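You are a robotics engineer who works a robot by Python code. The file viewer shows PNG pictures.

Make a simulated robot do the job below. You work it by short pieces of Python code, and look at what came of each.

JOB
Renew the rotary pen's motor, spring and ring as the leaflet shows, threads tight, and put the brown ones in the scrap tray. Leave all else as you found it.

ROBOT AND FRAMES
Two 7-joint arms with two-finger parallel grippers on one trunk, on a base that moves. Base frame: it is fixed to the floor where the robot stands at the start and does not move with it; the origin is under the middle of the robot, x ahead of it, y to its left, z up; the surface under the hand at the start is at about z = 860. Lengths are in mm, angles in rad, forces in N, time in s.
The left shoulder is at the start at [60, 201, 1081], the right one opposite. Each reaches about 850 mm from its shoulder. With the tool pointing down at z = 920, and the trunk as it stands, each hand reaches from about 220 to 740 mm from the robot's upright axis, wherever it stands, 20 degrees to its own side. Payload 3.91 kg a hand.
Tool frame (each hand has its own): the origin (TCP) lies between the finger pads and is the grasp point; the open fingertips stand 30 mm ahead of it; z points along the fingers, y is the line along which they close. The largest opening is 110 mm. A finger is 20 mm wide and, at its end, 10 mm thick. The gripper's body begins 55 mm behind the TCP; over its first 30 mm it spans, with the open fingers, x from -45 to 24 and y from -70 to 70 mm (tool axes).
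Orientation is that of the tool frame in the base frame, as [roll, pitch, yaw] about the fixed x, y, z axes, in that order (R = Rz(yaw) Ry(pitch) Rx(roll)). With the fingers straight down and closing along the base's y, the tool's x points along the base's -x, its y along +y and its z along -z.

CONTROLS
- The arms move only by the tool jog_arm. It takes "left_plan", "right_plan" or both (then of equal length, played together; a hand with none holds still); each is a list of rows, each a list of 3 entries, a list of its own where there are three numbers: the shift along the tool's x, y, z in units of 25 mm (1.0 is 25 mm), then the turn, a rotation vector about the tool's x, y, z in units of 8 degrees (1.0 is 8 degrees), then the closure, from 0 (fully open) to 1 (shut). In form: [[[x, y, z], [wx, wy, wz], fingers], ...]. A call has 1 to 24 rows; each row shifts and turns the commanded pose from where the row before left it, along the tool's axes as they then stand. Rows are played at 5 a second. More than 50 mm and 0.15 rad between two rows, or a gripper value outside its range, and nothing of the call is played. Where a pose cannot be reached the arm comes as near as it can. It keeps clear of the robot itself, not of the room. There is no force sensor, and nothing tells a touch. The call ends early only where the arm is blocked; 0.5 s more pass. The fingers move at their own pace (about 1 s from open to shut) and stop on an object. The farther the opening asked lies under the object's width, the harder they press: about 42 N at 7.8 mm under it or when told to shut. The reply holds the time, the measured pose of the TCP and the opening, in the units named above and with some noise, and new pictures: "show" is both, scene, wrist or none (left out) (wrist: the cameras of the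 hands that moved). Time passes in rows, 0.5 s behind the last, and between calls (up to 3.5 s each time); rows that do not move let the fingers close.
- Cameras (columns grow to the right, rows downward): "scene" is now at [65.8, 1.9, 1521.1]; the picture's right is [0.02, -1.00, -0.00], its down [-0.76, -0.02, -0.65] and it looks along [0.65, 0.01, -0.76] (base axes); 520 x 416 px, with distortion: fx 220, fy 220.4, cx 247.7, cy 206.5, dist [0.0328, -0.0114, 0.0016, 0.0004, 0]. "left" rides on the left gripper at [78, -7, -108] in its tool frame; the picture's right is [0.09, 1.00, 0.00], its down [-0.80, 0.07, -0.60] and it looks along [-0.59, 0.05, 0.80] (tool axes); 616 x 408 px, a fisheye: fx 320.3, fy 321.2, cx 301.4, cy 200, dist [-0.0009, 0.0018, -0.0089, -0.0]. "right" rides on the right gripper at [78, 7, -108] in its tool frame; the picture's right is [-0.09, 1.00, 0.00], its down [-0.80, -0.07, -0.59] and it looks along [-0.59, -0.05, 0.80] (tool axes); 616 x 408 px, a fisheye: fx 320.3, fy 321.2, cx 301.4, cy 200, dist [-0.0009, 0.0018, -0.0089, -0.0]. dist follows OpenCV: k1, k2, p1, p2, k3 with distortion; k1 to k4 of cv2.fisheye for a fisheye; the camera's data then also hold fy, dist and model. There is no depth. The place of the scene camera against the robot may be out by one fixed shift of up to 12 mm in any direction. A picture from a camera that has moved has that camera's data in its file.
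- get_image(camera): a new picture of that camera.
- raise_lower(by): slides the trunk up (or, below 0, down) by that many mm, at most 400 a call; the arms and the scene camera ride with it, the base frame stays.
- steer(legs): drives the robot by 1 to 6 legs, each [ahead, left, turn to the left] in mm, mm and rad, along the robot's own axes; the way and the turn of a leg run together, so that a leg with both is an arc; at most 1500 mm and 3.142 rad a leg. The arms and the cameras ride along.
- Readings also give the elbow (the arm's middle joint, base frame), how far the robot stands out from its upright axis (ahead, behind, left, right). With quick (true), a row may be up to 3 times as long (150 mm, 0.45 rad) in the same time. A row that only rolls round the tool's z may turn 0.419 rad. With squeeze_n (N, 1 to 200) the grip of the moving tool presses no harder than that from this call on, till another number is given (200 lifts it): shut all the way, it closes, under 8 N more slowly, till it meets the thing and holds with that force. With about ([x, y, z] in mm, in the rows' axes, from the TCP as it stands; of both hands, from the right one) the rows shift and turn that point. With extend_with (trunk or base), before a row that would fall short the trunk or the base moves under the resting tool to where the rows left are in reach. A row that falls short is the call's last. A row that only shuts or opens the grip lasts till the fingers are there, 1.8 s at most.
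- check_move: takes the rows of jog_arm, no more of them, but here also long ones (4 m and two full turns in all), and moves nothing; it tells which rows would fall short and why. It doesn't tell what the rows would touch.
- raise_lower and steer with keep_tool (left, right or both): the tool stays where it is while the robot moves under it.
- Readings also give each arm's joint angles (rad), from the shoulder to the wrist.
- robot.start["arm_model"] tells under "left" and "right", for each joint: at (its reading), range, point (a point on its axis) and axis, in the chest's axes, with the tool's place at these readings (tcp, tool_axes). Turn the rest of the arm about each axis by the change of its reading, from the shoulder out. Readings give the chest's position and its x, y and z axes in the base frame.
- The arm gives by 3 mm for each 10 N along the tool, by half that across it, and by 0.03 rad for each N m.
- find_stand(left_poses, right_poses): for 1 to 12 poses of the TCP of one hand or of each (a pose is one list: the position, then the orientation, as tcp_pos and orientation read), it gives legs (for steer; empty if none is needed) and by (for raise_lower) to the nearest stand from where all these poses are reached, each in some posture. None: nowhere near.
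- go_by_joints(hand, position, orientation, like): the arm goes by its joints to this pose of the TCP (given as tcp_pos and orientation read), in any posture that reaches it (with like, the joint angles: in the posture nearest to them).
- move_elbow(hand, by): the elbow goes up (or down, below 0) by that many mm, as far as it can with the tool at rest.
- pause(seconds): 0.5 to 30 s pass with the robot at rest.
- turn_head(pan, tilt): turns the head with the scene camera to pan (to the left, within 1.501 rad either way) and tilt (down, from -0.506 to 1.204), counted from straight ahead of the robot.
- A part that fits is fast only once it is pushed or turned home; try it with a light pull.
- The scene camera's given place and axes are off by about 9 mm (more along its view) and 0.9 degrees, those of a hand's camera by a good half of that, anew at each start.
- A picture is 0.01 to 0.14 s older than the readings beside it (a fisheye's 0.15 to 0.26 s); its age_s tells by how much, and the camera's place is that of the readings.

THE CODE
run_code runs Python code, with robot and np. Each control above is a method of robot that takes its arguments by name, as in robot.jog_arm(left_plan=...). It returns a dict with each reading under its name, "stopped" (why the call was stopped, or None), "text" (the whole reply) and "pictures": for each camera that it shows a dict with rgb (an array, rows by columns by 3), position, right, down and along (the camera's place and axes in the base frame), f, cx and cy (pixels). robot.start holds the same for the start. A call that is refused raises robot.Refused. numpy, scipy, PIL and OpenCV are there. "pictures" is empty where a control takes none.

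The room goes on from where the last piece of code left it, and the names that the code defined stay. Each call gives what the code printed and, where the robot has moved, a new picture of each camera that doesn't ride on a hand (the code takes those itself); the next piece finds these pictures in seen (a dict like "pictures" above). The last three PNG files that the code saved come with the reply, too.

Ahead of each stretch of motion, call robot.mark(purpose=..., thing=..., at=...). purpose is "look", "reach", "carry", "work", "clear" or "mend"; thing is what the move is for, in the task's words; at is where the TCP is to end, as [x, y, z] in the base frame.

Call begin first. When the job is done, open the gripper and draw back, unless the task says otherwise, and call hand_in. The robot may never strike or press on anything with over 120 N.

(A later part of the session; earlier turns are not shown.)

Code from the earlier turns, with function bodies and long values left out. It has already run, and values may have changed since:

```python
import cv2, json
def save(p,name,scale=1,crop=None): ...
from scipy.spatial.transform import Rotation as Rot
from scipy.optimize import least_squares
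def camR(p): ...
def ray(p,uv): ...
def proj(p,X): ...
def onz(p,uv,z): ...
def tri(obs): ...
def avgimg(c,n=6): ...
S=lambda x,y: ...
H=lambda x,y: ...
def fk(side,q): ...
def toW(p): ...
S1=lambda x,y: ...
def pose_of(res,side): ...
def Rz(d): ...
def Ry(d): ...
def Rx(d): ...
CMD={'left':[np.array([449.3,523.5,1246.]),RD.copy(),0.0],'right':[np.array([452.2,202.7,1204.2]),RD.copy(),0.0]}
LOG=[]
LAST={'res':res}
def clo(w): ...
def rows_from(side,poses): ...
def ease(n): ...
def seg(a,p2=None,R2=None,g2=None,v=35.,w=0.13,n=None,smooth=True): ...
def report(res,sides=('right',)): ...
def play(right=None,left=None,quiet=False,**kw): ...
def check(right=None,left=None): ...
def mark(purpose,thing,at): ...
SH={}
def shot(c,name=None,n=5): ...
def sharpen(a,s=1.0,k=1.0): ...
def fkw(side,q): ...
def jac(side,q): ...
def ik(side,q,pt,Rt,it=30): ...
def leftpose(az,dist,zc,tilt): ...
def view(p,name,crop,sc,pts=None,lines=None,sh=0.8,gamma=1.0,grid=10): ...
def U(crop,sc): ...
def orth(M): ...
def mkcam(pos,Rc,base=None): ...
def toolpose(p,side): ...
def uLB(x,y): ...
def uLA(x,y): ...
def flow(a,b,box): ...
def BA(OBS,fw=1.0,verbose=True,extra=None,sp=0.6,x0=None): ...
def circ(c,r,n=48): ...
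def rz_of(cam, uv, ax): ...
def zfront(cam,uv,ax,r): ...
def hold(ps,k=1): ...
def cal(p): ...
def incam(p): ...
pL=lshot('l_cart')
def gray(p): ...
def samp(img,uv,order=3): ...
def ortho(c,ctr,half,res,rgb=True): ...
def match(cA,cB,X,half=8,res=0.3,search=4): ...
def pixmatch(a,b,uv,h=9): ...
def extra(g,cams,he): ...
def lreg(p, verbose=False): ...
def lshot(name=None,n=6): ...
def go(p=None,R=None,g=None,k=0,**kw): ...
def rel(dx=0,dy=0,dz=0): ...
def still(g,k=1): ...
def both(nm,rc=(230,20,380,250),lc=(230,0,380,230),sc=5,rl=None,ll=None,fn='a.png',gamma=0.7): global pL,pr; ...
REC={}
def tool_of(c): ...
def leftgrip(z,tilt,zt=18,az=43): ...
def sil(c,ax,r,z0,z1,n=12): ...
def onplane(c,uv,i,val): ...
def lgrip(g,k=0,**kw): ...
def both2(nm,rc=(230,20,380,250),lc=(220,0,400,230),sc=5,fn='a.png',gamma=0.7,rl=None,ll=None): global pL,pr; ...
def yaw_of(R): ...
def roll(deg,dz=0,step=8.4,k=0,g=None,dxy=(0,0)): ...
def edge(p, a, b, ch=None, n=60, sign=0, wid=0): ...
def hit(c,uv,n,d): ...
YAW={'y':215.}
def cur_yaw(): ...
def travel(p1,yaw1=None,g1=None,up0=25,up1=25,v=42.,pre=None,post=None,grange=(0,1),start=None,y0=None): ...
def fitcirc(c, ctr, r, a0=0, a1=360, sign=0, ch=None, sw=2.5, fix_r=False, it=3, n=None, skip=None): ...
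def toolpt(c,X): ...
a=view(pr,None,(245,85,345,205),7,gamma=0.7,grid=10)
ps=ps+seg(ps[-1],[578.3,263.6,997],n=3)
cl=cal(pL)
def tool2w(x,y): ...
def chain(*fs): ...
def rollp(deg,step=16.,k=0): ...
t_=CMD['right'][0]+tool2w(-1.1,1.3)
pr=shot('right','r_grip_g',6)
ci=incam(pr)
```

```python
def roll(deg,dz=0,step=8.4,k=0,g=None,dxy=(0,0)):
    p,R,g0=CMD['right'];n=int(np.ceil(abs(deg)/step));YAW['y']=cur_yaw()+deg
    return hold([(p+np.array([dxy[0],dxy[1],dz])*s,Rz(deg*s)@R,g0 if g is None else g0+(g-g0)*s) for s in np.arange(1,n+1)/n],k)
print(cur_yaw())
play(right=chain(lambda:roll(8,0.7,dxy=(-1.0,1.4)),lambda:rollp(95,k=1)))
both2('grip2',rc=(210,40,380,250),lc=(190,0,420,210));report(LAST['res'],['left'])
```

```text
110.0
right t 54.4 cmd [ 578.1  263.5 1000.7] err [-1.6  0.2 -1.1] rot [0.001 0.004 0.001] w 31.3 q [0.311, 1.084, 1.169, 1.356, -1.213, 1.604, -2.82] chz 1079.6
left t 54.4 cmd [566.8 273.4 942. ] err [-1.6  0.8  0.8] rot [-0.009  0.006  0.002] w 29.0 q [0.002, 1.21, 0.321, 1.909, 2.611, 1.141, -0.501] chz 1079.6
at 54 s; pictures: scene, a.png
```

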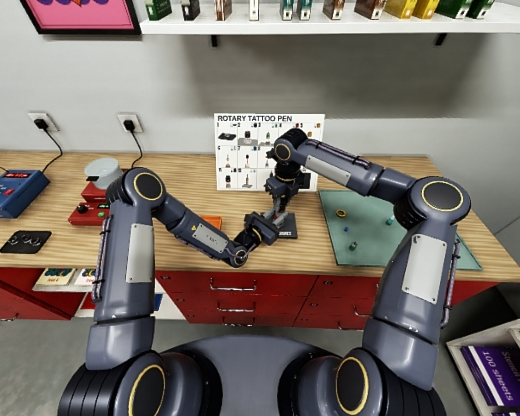

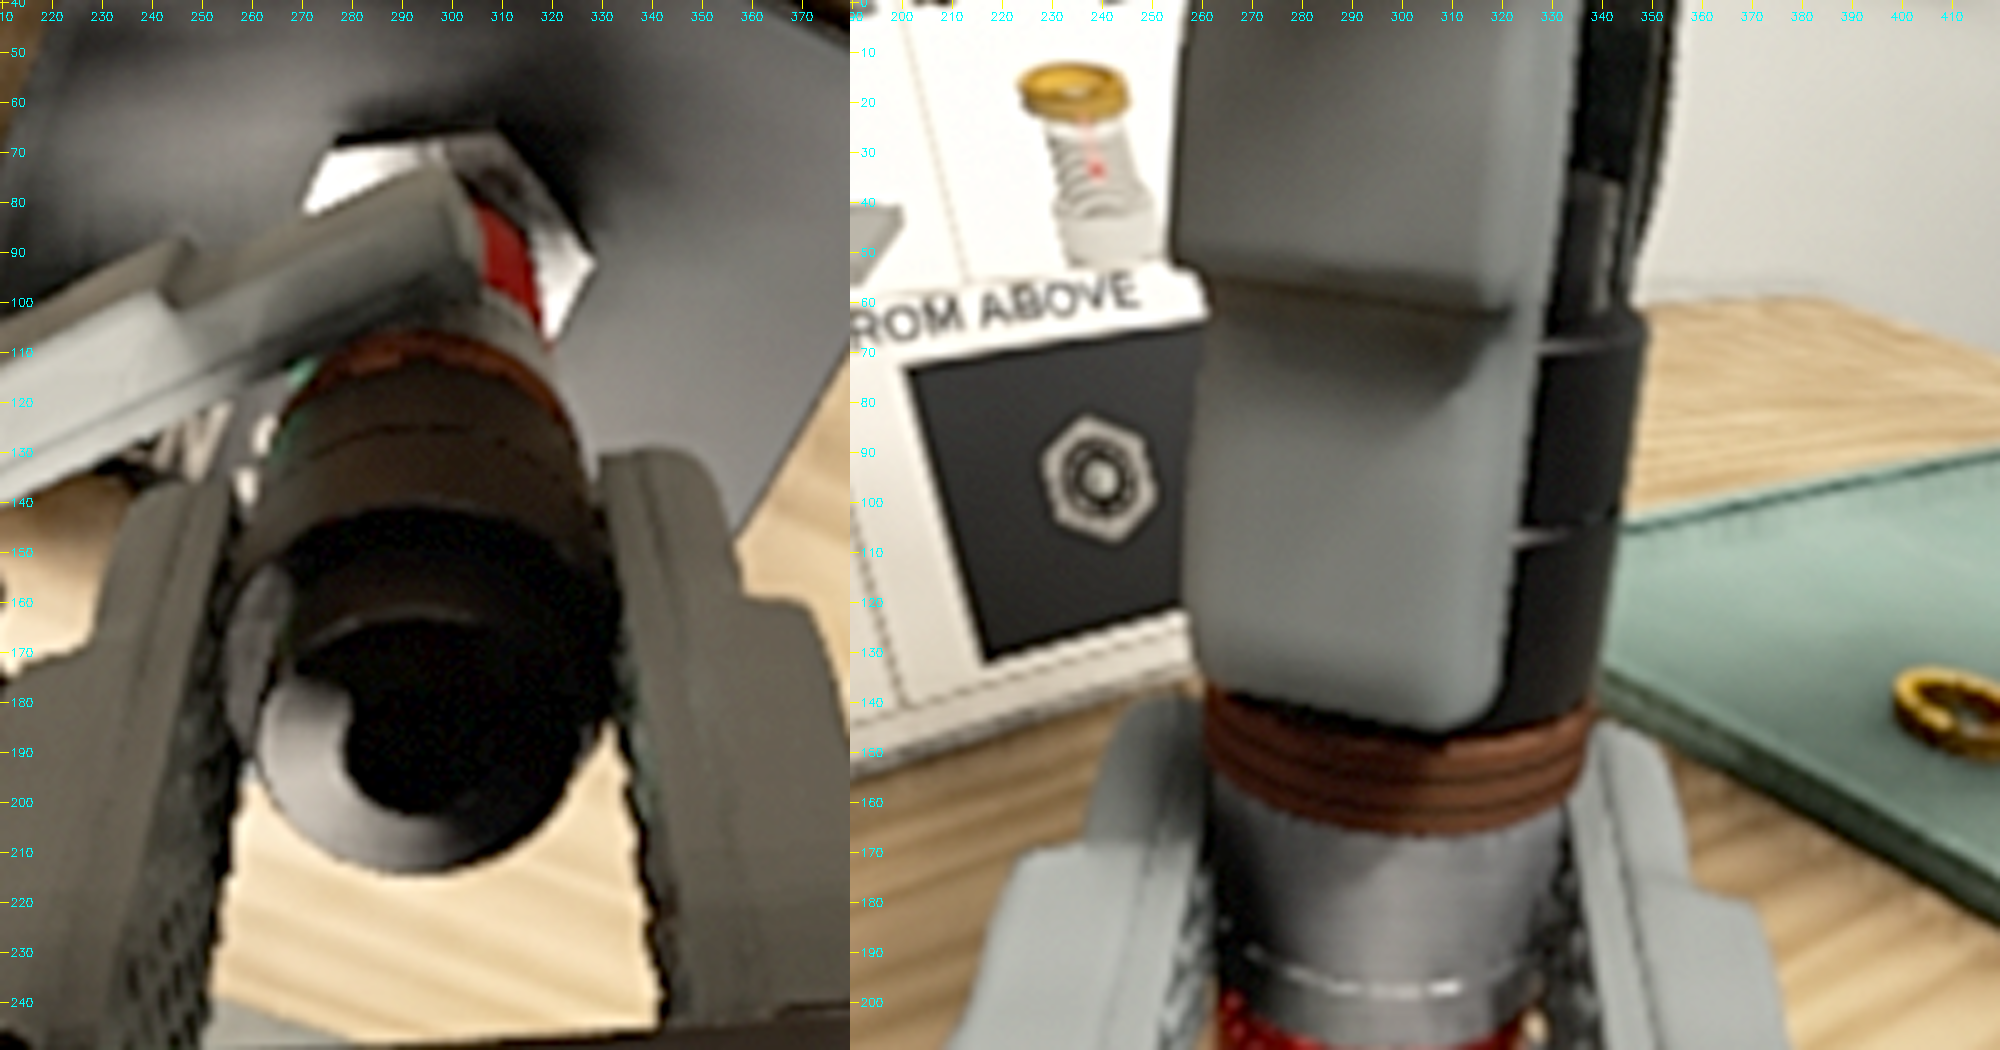

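```python
mark('reach','grip of the pen (new hold)',[578.6,263.0,997.8])
play(right=chain(lambda:still(clo(42)),lambda:roll(-8,-2.9,dxy=(0.5,-0.5)),lambda:rollp(-322,step=23,k=1)))
pr=shot('right','r_grip3',6);ci=incam(pr)
print(cur_yaw(),'nose far',fitcirc(ci,[0,0,-3.6],12,140,220,sign=1,sw=4,fix_r=True),'shoulder',fitcirc(ci,[0,0,6.2],15.9,-110,110,sign=1,sw=4,skip=[(-90,-40),(40,90)]))
both2('grip3',rc=(210,40,380,250),lc=(190,0,420,210))
```

```text
right t 58.8 cmd [578.6 263.  997.8] err [ 1.1 -0.4  1.1] rot [ 0.003 -0.002 -0.006] w 42.2 q [-0.093, 0.778, 0.312, 1.363, -0.59, 1.21, 2.646] chz 1080.1
-117.0 nose far (array([-0.683,  0.664, -3.6  ]), 12.0, 0.02) shoulder (array([-0.505,  0.674,  6.2  ]), 16.16833897677716, 0.18)
at 59 s; pictures: scene, a.png
```

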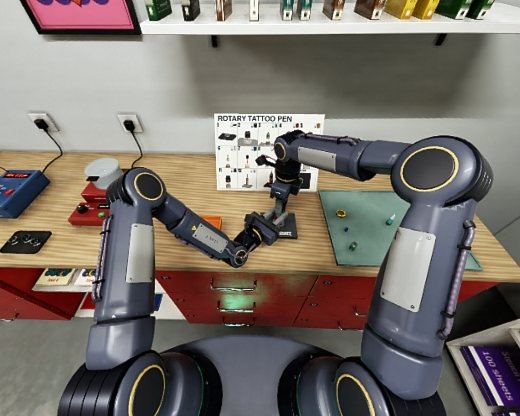

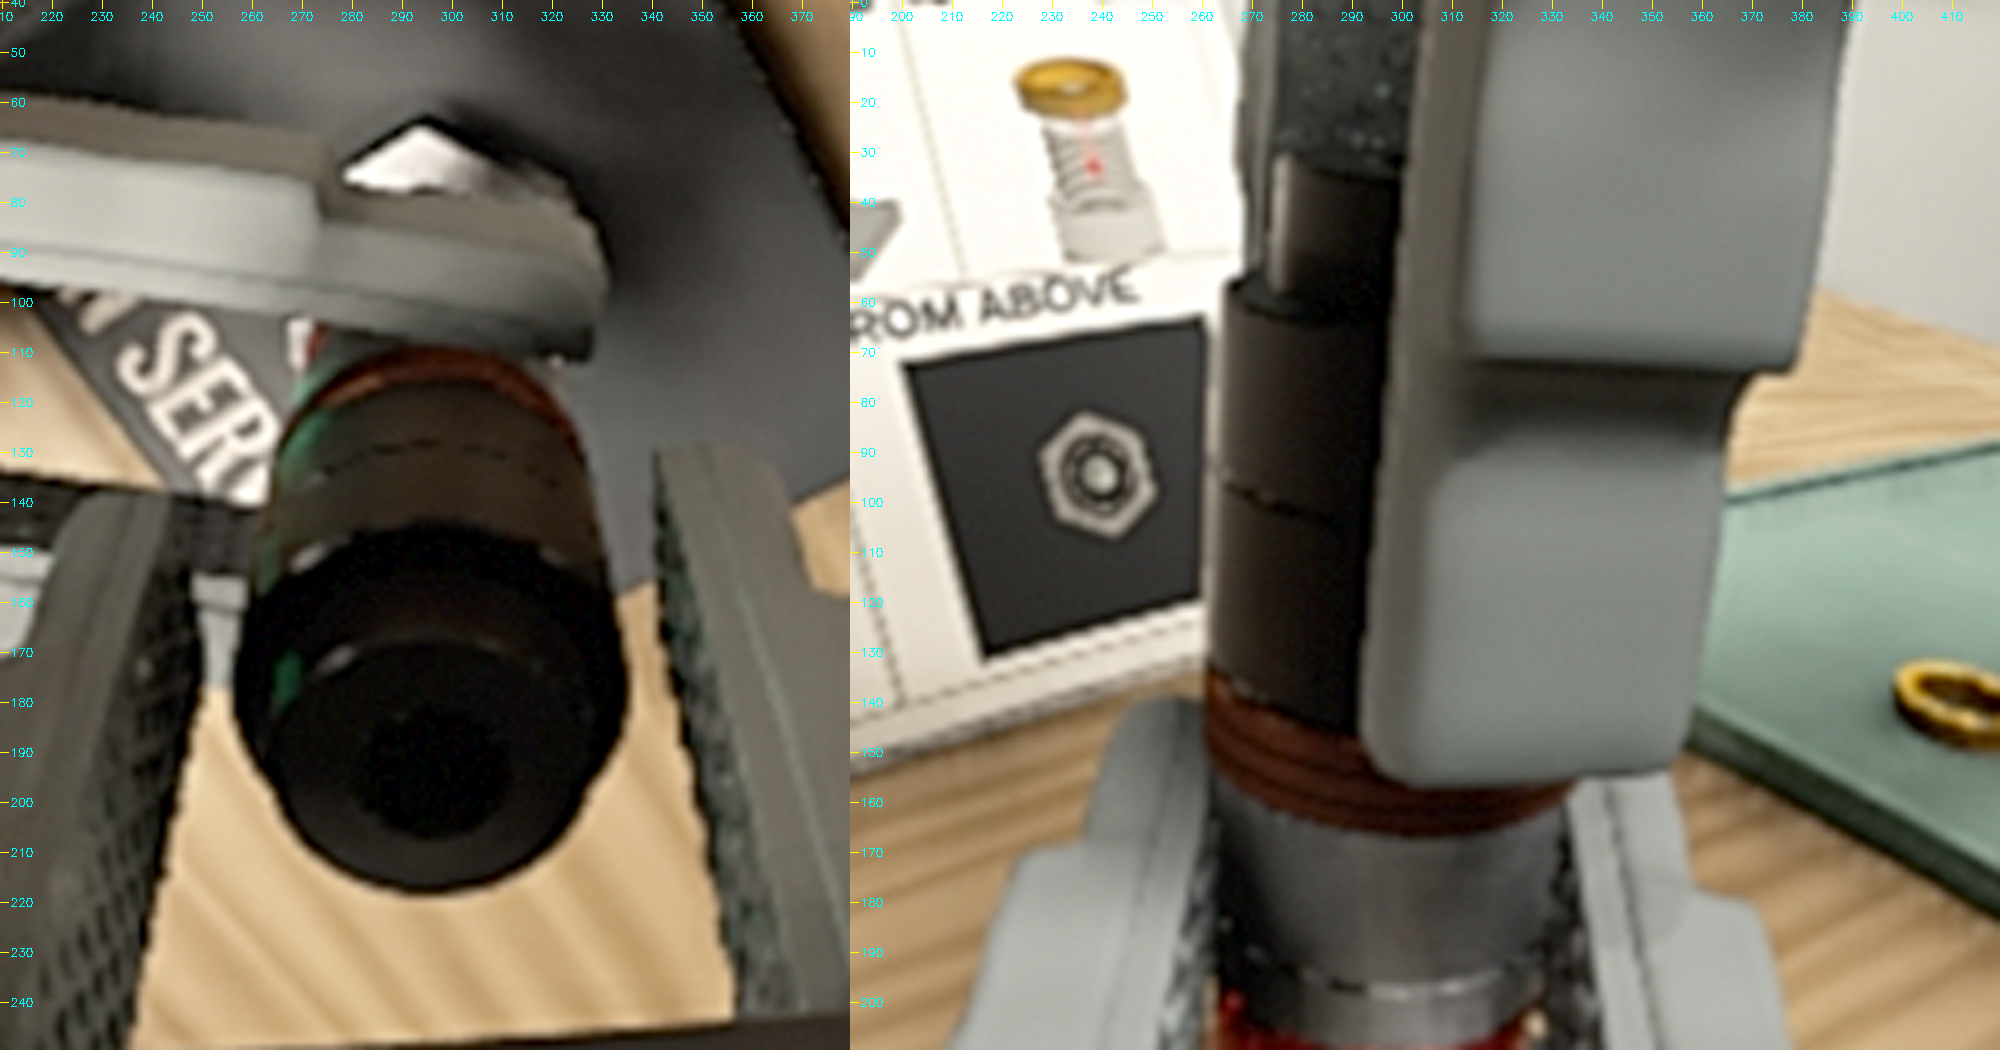

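```python
t_=CMD['right'][0]+tool2w(0,0.4)
play(right=chain(lambda:seg(CMD['right'],t_,n=1),lambda:still(1.0)),quiet=True)
mark('work','grip of the pen (unscrew)',rel(dz=3.3))
def gapcol(p,x=285):
    return samp(p['rgb'],np.array([[x,y] for y in range(128,152,2)],float)).astype(int)[:,0].tolist()
tot=323
def ringrow(p): return edge(p,(295,100),(295,113),wid=3,ch=(1,-1,0),sign=1)[1].round(2)
for i in range(3):
    play(right=chain(lambda:roll(8,3.3),lambda:rollp(102,k=1)) if i==0 else rollp(110,k=1));tot+=110
    p=shot('left','l_grip4%d'%i,4);print(tot,gapcol(p,280),gapcol(p,322))
    z=pose_of(LAST['res'],'right')[0][2]-pose_of(LAST['res'],'left')[0][2]-(CMD['right'][0][2]-CMD['left'][0][2]);print('dz',z)
    if z>-0.2: break
both2('grip5',rc=(210,40,380,250),lc=(190,0,420,210))
```

```text
right t 62.1 cmd [ 579.   262.8 1001.1] err [-0.9  0.2 -0.4] rot [0.007 0.005 0.001] w 31.6 q [0.11, 0.86, 0.679, 1.353, -0.84, 1.342, 0.857] chz 1079.6
433 [6, 6, 4, 6, 8, 10, 9, 6, 28, 71, 62, 50] [15, 16, 14, 14, 14, 13, 14, 14, 14, 30, 92, 99]
dz -2.0582233193018737
right t 64.0 cmd [ 579.   262.8 1001.1] err [-1.   0.2 -0.4] rot [0.006 0.004 0.001] w 31.6 q [0.248, 0.983, 0.981, 1.351, -1.063, 1.487, -0.958] chz 1081.2
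543 [18, 17, 17, 16, 16, 16, 14, 6, 31, 76, 70, 58] [28, 29, 30, 32, 22, 4, 3, 4, 4, 2, 8, 17]
dz -1.7582233193018055
right t 66.1 cmd [ 579.   262.8 1001.1] err [-1.3  0.  -0.2] rot [0.004 0.005 0.003] w 31.6 q [0.316, 1.089, 1.18, 1.354, -1.22, 1.607, -2.822] chz 1080.1
653 [82, 76, 66, 59, 49, 41, 23, 4, 6, 14, 22, 22] [8, 8, 8, 9, 9, 9, 8, 14, 19, 28, 82, 90]
dz -1.358223319301942
at 66 s; pictures: scene, a.png
```

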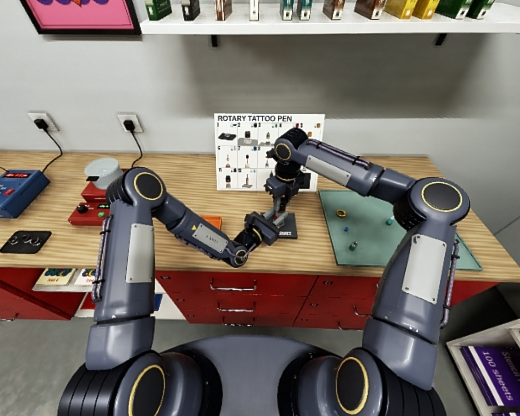

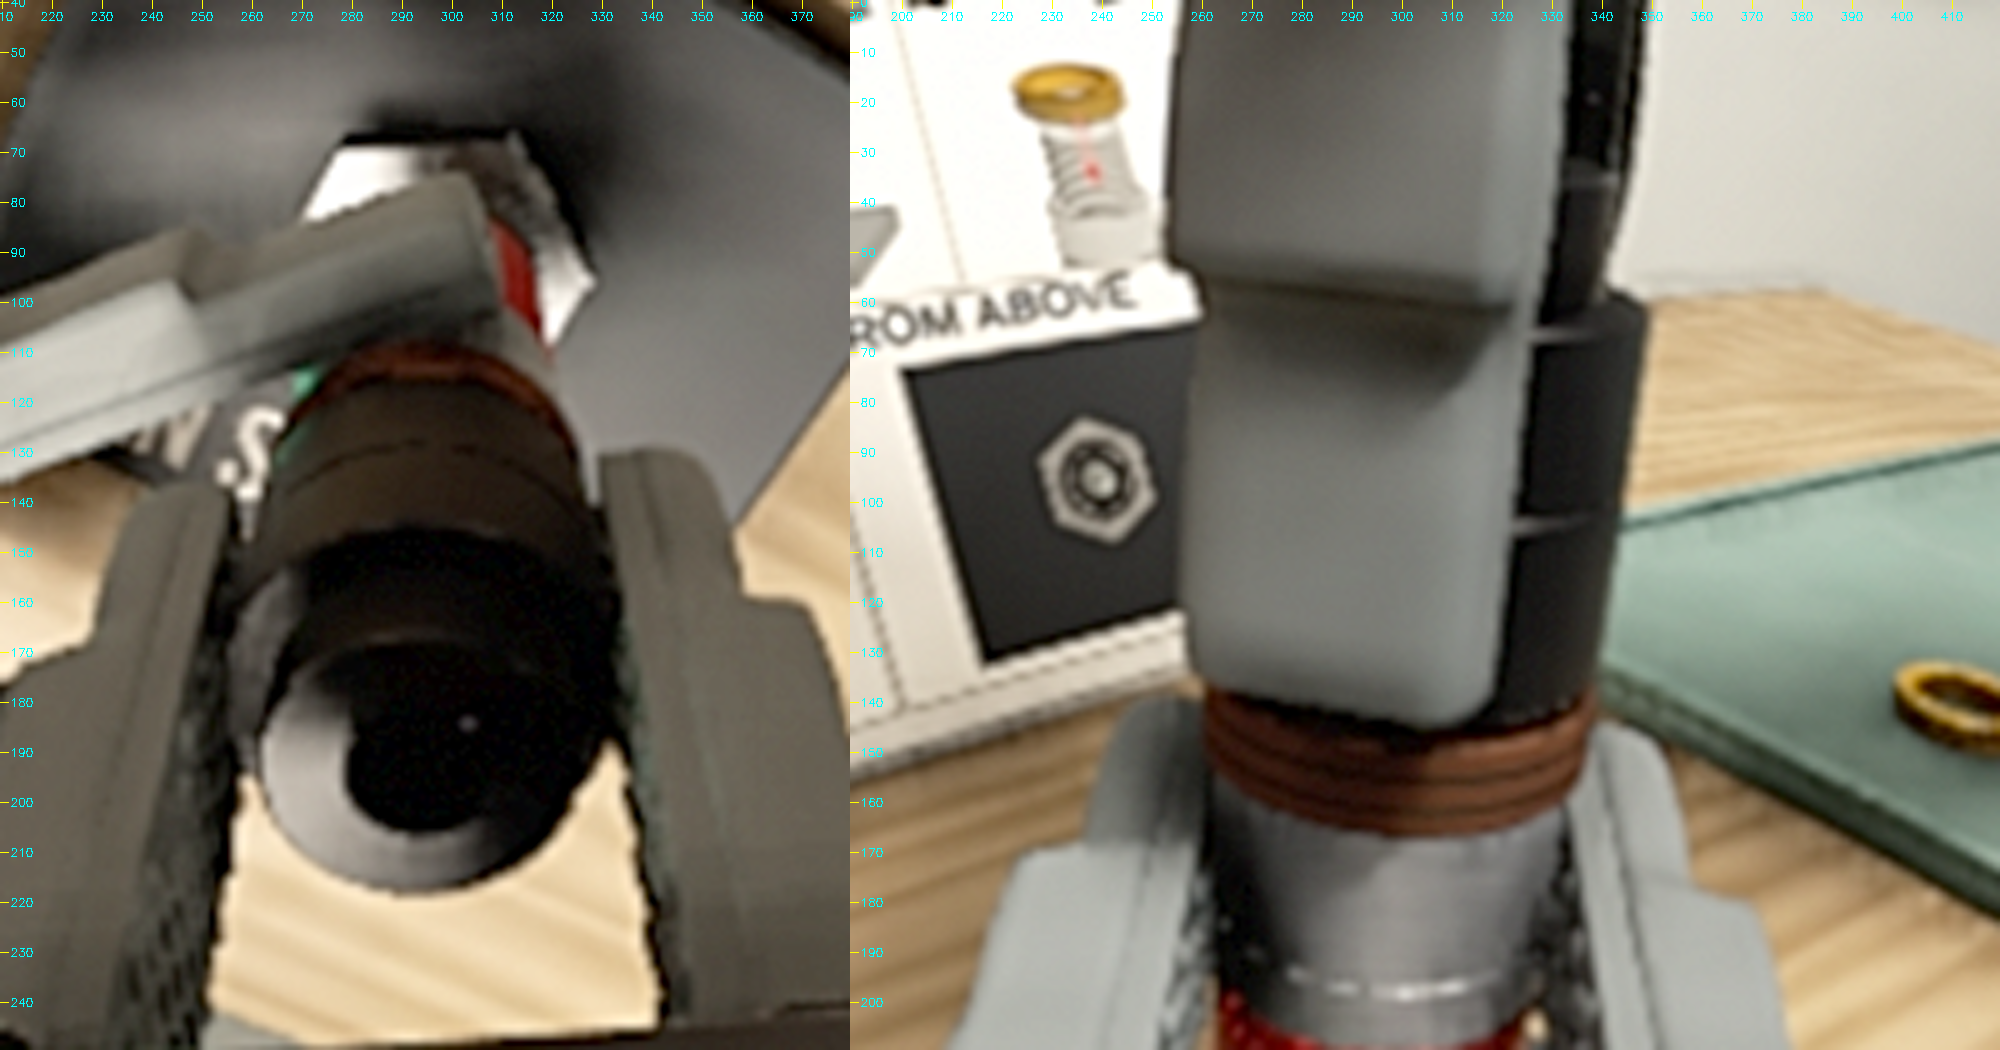

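```python
def reldz(): return pose_of(LAST['res'],'right')[0][2]-pose_of(LAST['res'],'left')[0][2]-(CMD['right'][0][2]-CMD['left'][0][2])
mark('reach','grip of the pen (new hold)',rel(dz=-2.5))
play(right=chain(lambda:still(clo(42)),lambda:roll(-8,-2.5),lambda:rollp(-322,step=23),lambda:still(1.0)))
print('base dz',reldz());b0=reldz()
pr=shot('right','r_grip6',6);ci=incam(pr)
print(cur_yaw(),'nose far',fitcirc(ci,[0,0,-3.6],12,140,220,sign=1,sw=4,fix_r=True))
mark('work','grip of the pen (unscrew)',rel(dz=3.3))
for i in range(3):
    play(right=chain(lambda:roll(8,3.3),lambda:rollp(102,k=1)) if i==0 else rollp(110,k=1));tot+=110
    p=shot('left','l_grip7%d'%i,4);print(tot,reldz())
    if reldz()>0.1: break
both2('grip8',rc=(210,40,380,250),lc=(190,0,420,210))
```

```text
right t 71.6 cmd [579.  262.8 998.6] err [-1.1  0.2  0.5] rot [ 0.005  0.001 -0.005] w 31.7 q [-0.077, 0.784, 0.34, 1.358, -0.604, 1.223, 2.653] chz 1081.0
base dz -0.5582233193018737
-117.00000000000006 nose far (array([-0.719, -0.161, -3.6  ]), 12.0, 0.1)
right t 73.8 cmd [ 579.   262.8 1001.9] err [-0.1  0.3 -0.7] rot [ 0.004  0.003 -0.005] w 31.7 q [0.115, 0.864, 0.689, 1.353, -0.848, 1.347, 0.867] chz 1081.0
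763 -2.8582233193018283
right t 76.1 cmd [ 579.   262.8 1001.9] err [-0.5  0.4  0.4] rot [0.008 0.004 0.   ] w 31.7 q [0.246, 0.972, 0.97, 1.354, -1.051, 1.477, -0.962] chz 1080.6
873 -1.2582233193019192
right t 78.2 cmd [ 579.   262.8 1001.9] err [-0.4  0.5  0.9] rot [0.005 0.003 0.002] w 31.7 q [0.319, 1.098, 1.194, 1.353, -1.23, 1.618, -2.819] chz 1081.1
983 -0.8582233193018283
at 78 s; pictures: scene, a.png
```

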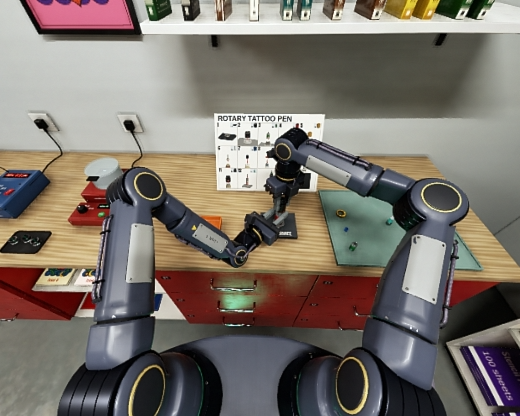

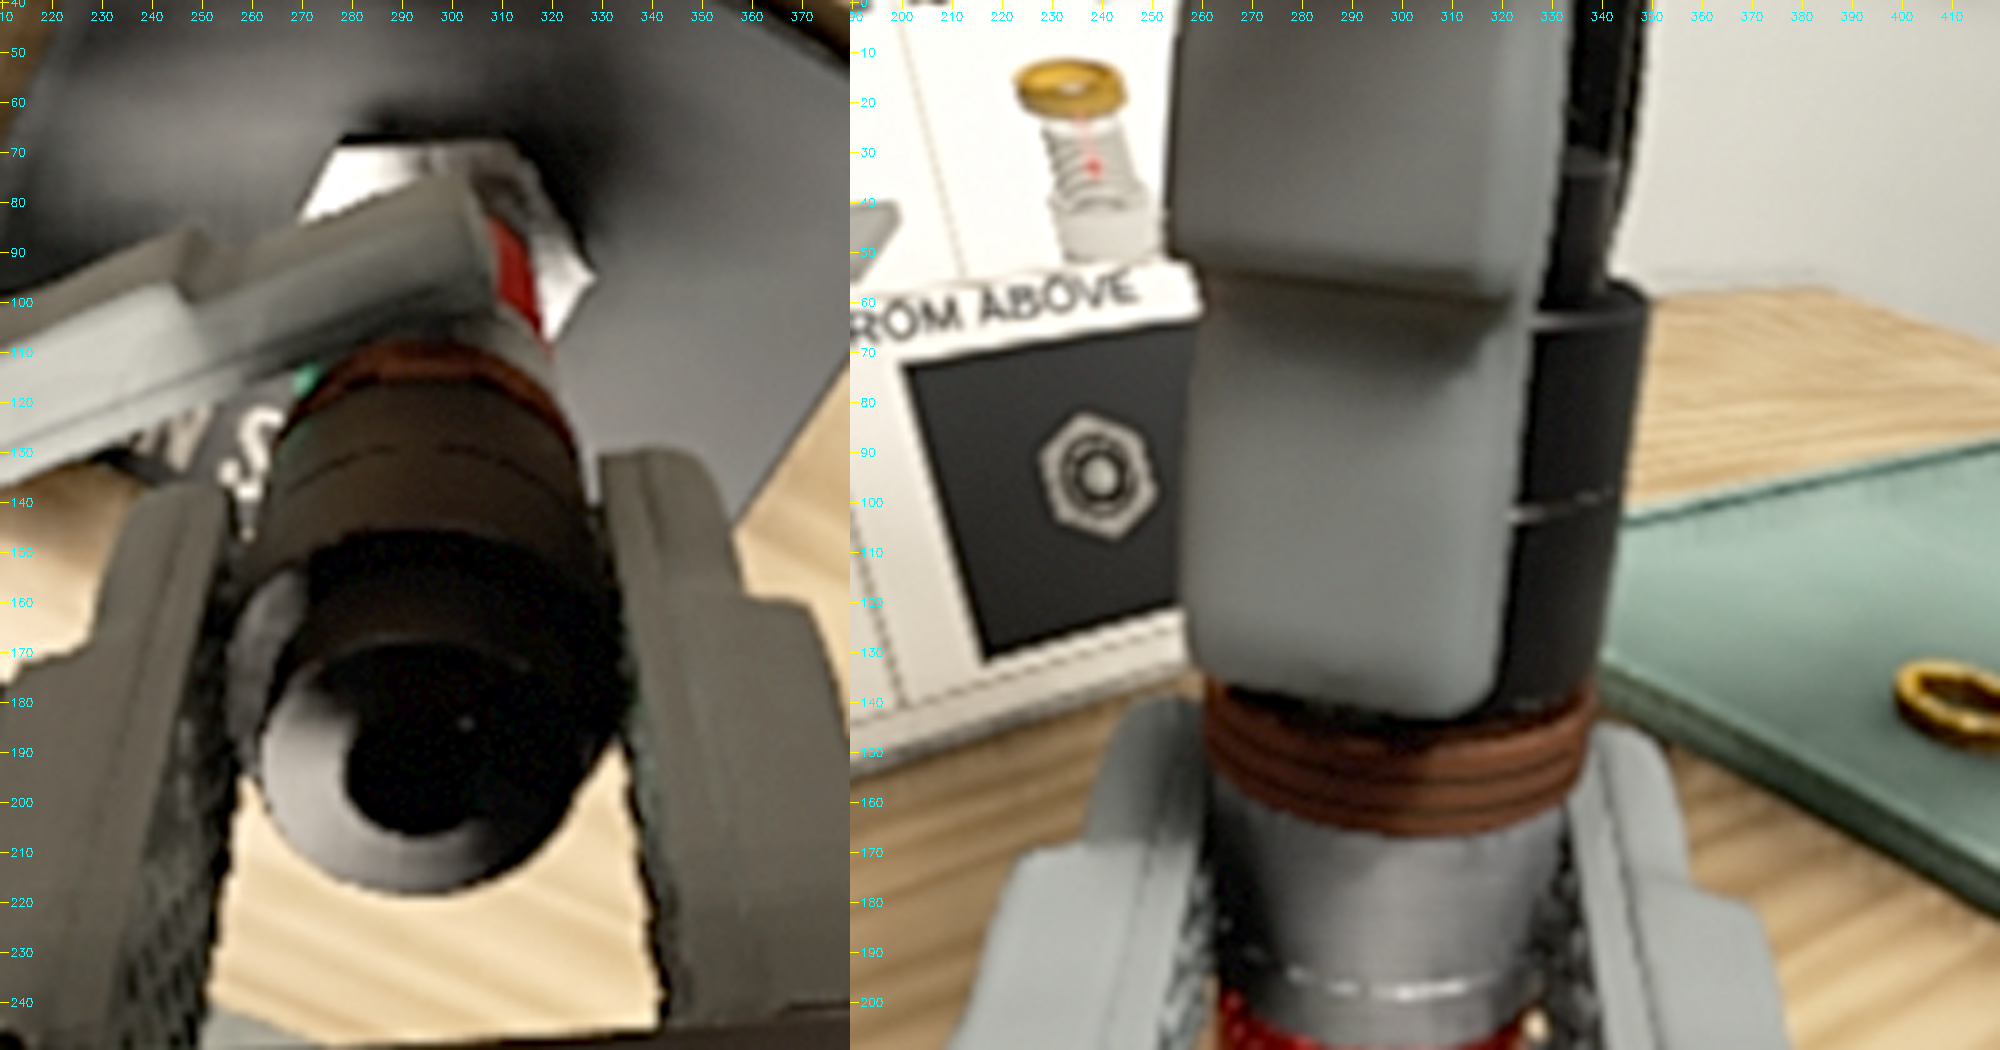

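```python
mark('reach','grip of the pen (new hold)',rel(dz=-2.4))
play(right=chain(lambda:still(clo(42)),lambda:roll(-8,-2.4),lambda:rollp(-322,step=23),lambda:still(1.0)))
pr=shot('right','r_grip9',6);ci=incam(pr)
print(cur_yaw(),'nose far',fitcirc(ci,[0,0,-3.6],12,140,220,sign=1,sw=4,fix_r=True))
mark('work','grip of the pen (unscrew)',rel(dz=4))
play(right=chain(lambda:roll(8,4),lambda:rollp(152,k=1)));tot+=160;print(tot,reldz())
both2('grip10',rc=(210,40,380,250),lc=(190,0,420,210))
```

```text
right t 83.4 cmd [579.  262.8 999.5] err [ 0.3  0.2 -0.2] rot [ 0.002  0.001 -0.009] w 31.6 q [-0.063, 0.789, 0.363, 1.356, -0.62, 1.23, 2.663] chz 1082.4
-117.00000000000007 nose far (array([-0.522, -0.079, -3.6  ]), 12.0, 0.08)
right t 86.2 cmd [ 579.   262.8 1003.5] err [-1.  -0.6 -0.9] rot [ 0.003  0.006 -0.001] w 31.4 q [0.182, 0.913, 0.833, 1.346, -0.948, 1.419, 0.04] chz 1079.9
1143 -1.458223319301851
at 86 s; pictures: scene, a.png
```

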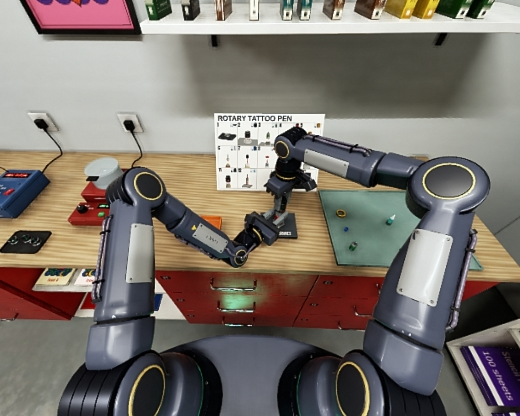

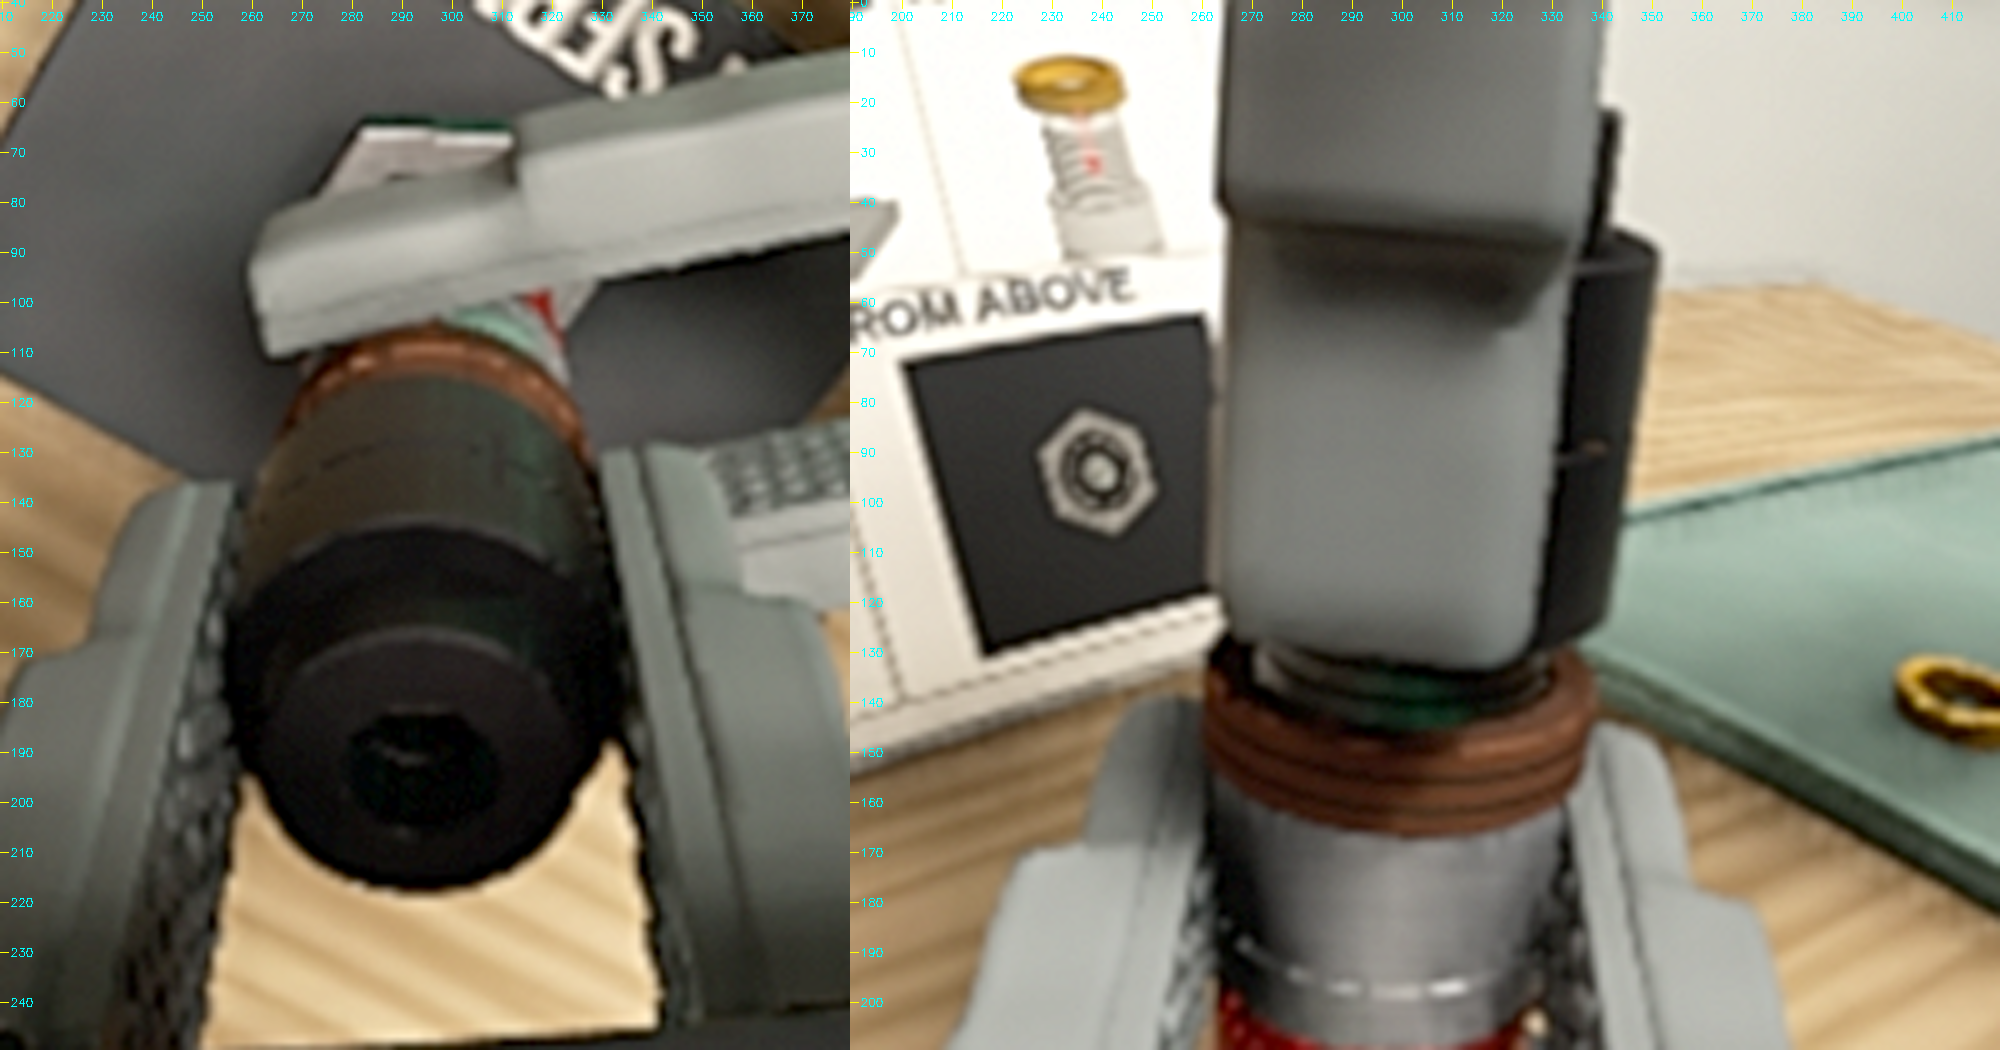

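```python
REC['grip']['turn']=(983,1143)
mark('carry','grip of the pen',rel(dz=33))
go(rel(dz=33),n=4,k=1)
both2('grip_up',rc=(210,40,380,250),lc=(190,0,420,210))
ci=incam(pr)
print('nose far',fitcirc(ci,[0,0,-4],12,140,220,sign=1,sw=4,fix_r=True),'bottom',fitcirc(ci,[0,0,35],16,-50,50,sign=1,sw=3,fix_r=True))
```

```text
right t 87.5 cmd [ 579.   262.8 1036.5] err [-0.7 -0.9 -0.3] rot [ 0.001  0.005 -0.006] w 31.4 q [0.168, 0.883, 0.869, 1.3, -0.929, 1.492, 0.028] chz 1081.1
nose far (array([-0.095, -0.063, -4.   ]), 12.0, 0.19) bottom (array([ 0.44 ,  0.129, 35.   ]), 16.0, 0.11)
at 88 s; pictures: scene, a.png
```

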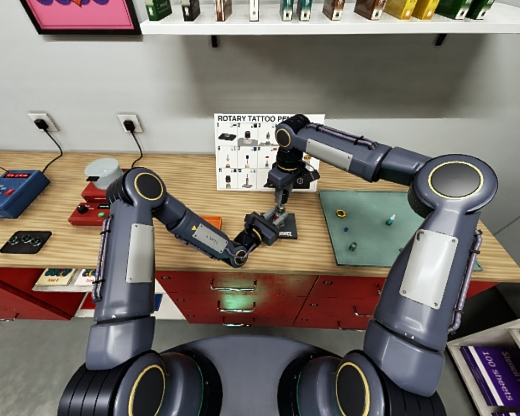

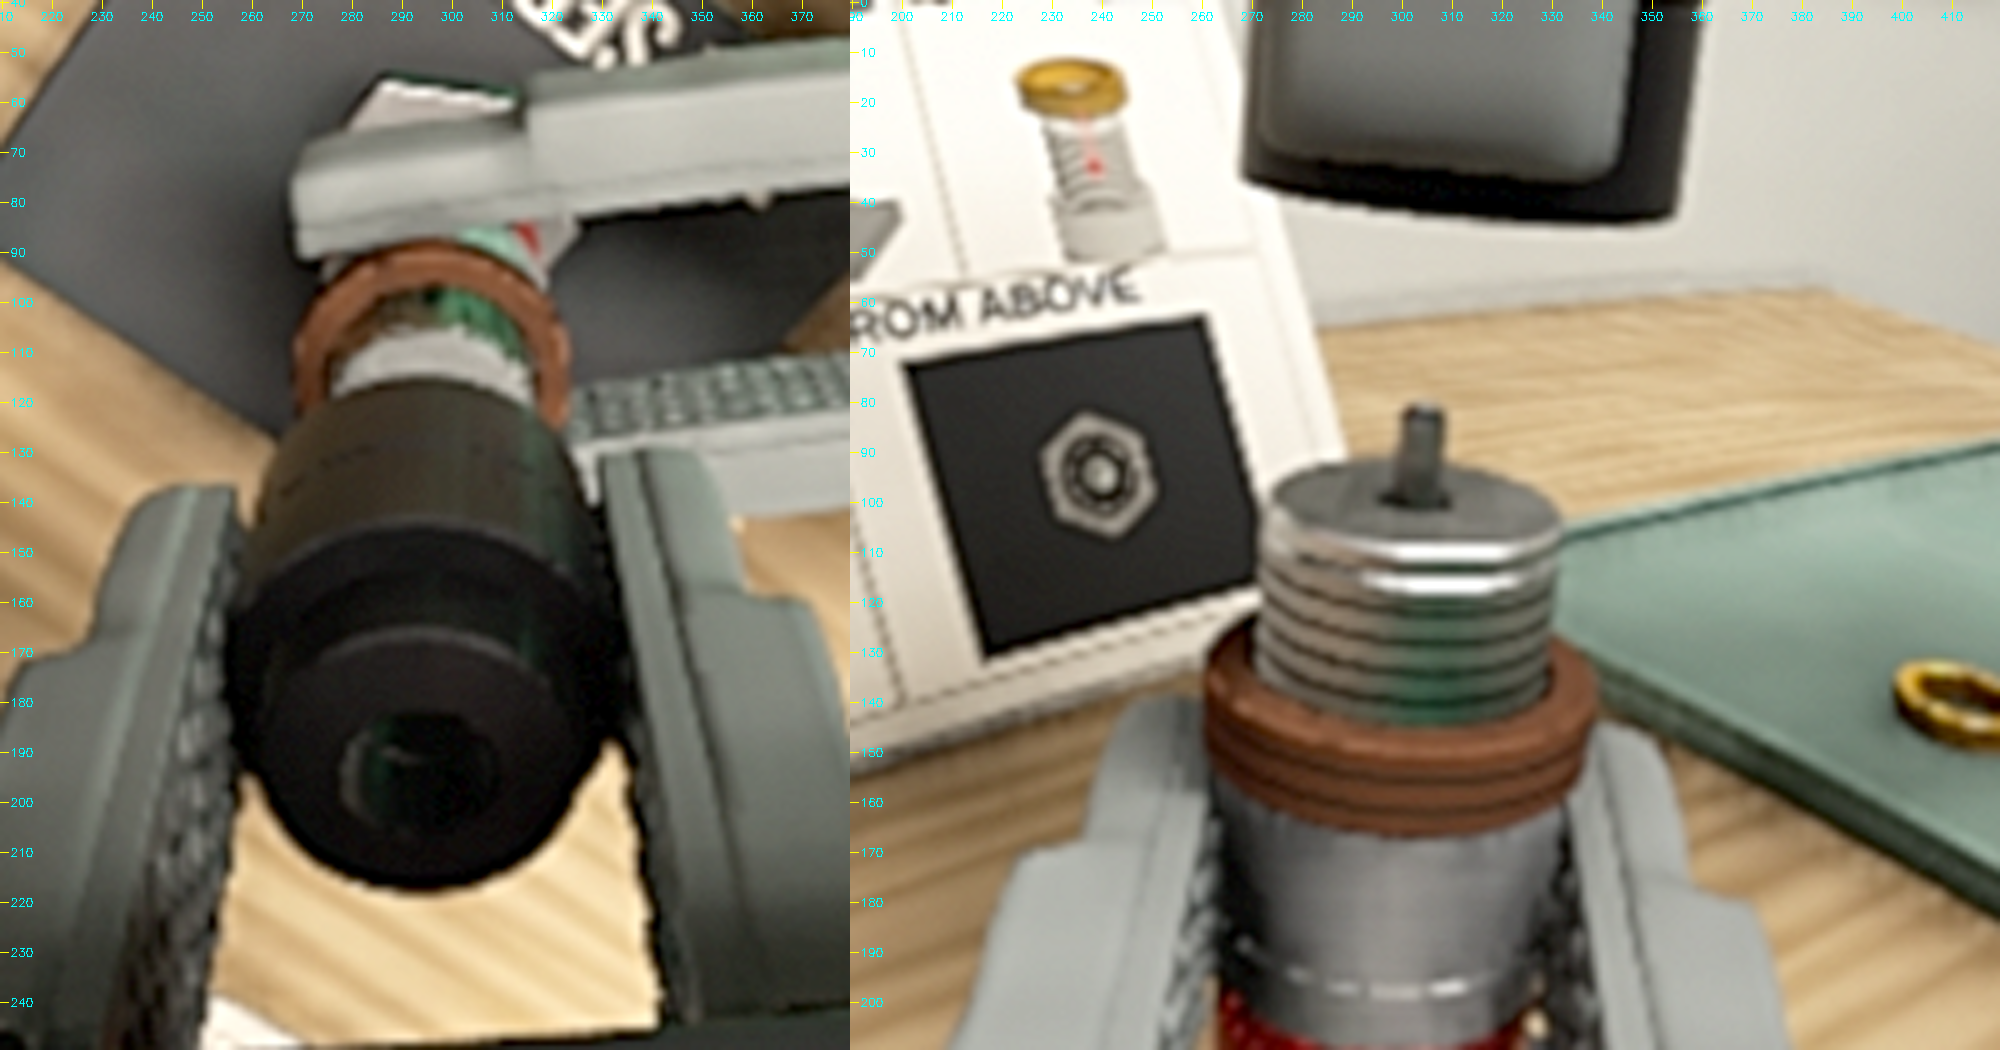

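```python
def jerr(e=None):
    e=e or LOG[-1];return (fkw('right',e['res']['right_joint angles'])[0]-e['cmd']['right'][0]).round(1)
mark('carry','grip to the mat',[630,-58,901])
play(right=hold(travel([630,-58,910],None,up0=45,up1=80),1));print(jerr())
pr=shot('right','r_gput0',6);view(pr,'b.png',(0,0,616,260),3,gamma=0.8,grid=20)
go([630,-58,900.8],n=3,k=1);print(jerr())
pr=shot('right','r_gput1',6);view(pr,'a.png',(210,60,380,250),5,gamma=0.8)
```

```text
right t 90.8 cmd [630. -58. 910.] err [-1.6  1.1  0.2] rot [ 0.001  0.005 -0.006] w 31.4 q [0.675, 1.019, 0.775, 0.984, -1.012, 1.354, -0.7] chz 1080.1
[-5.7  0.2  5.2]
right t 91.7 cmd [630.  -58.  900.8] err [-2.4 -1.3  2. ] rot [ 0.003  0.002 -0.008] w 31.4 q [0.689, 1.044, 0.796, 0.984, -1.044, 1.347, -0.691] chz 1082.0
[-5.5 -1.2  3.3]
at 92 s; pictures: scene, b.png, a.png
```

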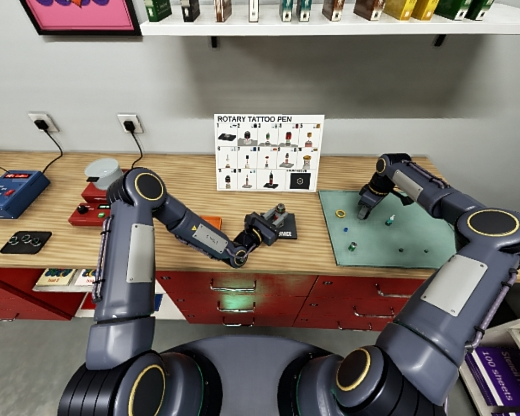

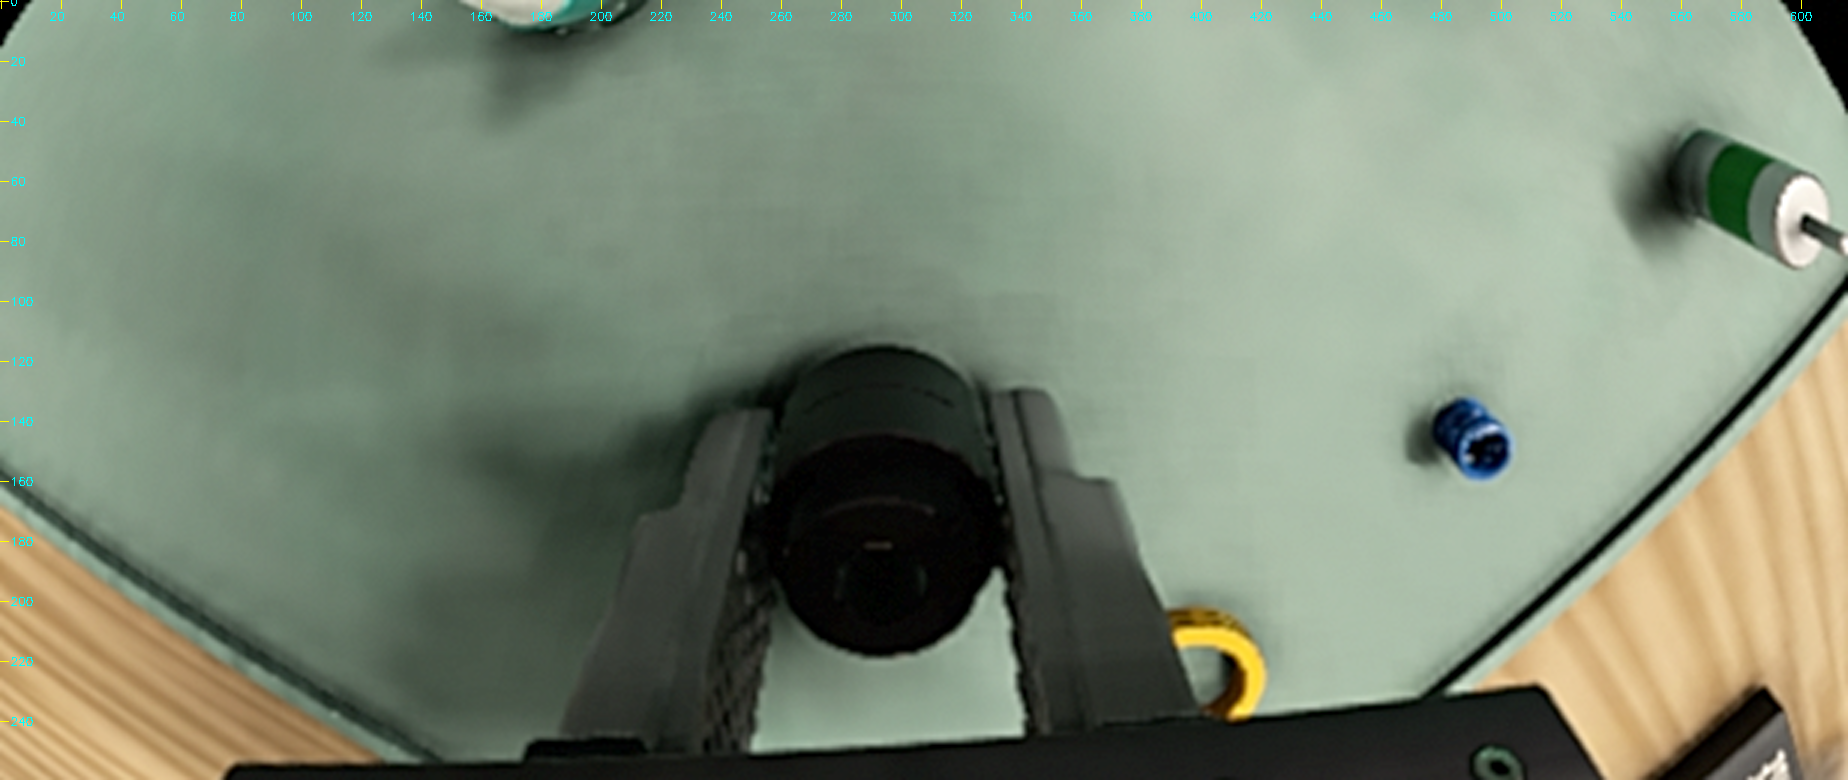

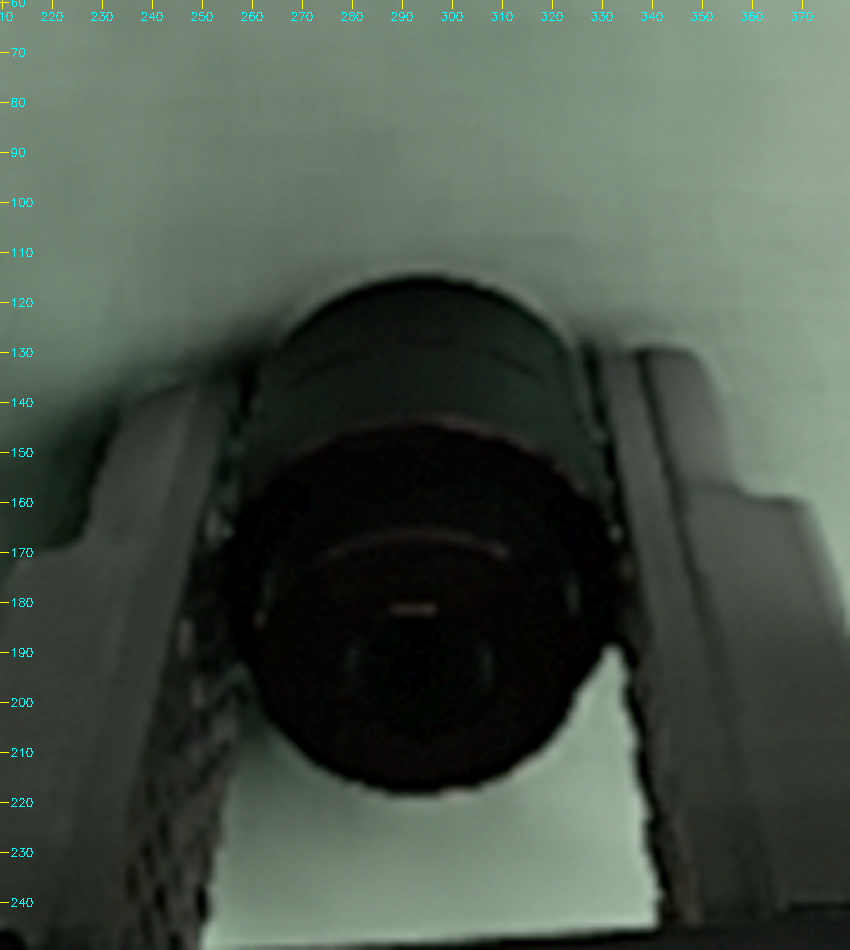

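```python
a,b=SH['r_gput0'],SH['r_gput1'];ca=cal(a)
def track(a,b,uv,h=12,s=14):
    A=gray(a);B=gray(b);x,y=int(round(uv[0])),int(round(uv[1]));x0,y0=max(x-h-s,0),max(y-h-s,0)
    m=cv2.matchTemplate(B[y0:y+h+s+1,x0:x+h+s+1],A[y-h:y+h+1,x-h:x+h+1],cv2.TM_CCOEFF_NORMED);j,i=np.unravel_index(m.argmax(),m.shape)
    M=np.array([[1,0,x0+i],[0,1,y0+j]],np.float32)
    c_,M=cv2.findTransformECC(A[y-h:y+h+1,x-h:x+h+1].copy(),B,M,cv2.MOTION_TRANSLATION,(3,100,1e-6),None,3)
    return np.array(uv)+[M[0,2]-(x-h),M[1,2]-(y-h)],c_
F=[((491,146),874,15),((580,60),880,18),((478,227),870,10),((412,208),874,9),((40,183),870,14),((560,172),870,14)]
Xs=[];Us=[]
for uv,z,h in F[:4]:
    try:
        u,c_=track(a,b,uv,h);print(uv,u,c_)
        if c_>0.95: Xs.append(onz(ca,uv,z));Us.append(u)
    except Exception as e: print('x')
sol=least_squares(lambda x:np.r_[((proj(mkcam(ca['position']+x[:3],Rot.from_rotvec(x[3:]).as_matrix()@camR(ca)),np.array(Xs))-np.array(Us))/0.15).ravel(),x[3:]/0.002,x[:2]/0.7],np.zeros(6));print(sol.x,sol.fun)
print(Xs,cal(a)['tool'][0],cal(b)['tool'][0])
save(np.vstack([view(a,None,(380,20,616,250),3.5,grid=20),view(b,None,(380,20,616,250),3.5,grid=20)]),'a.png')
```

```text
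(491, 146) [497.712 152.05 ] 0.9866097295670618
(580, 60) [589.044  64.127] 0.9947651592063714
(478, 227) [492.832 225.082] 0.9986526085789471
(412, 208) [416.729 215.553] 0.9721963492298361
[-7.399 -4.455 -4.462  0.005 -0.028 -0.041] [  9.613  -4.941  -3.173 -10.172 -39.861  28.797  27.139 -11.218   2.575 -13.848 -20.291 -10.57   -6.364]
[array([559.894,  25.501, 874.   ]), array([484.206,  24.32 , 880.   ]), array([599.631,  75.689, 870.   ]), array([617.617,  19.711, 874.   ])] [627.99  -57.229 910.595] [628.356 -58.337 902.676]
at 92 s; pictures: a.png
```

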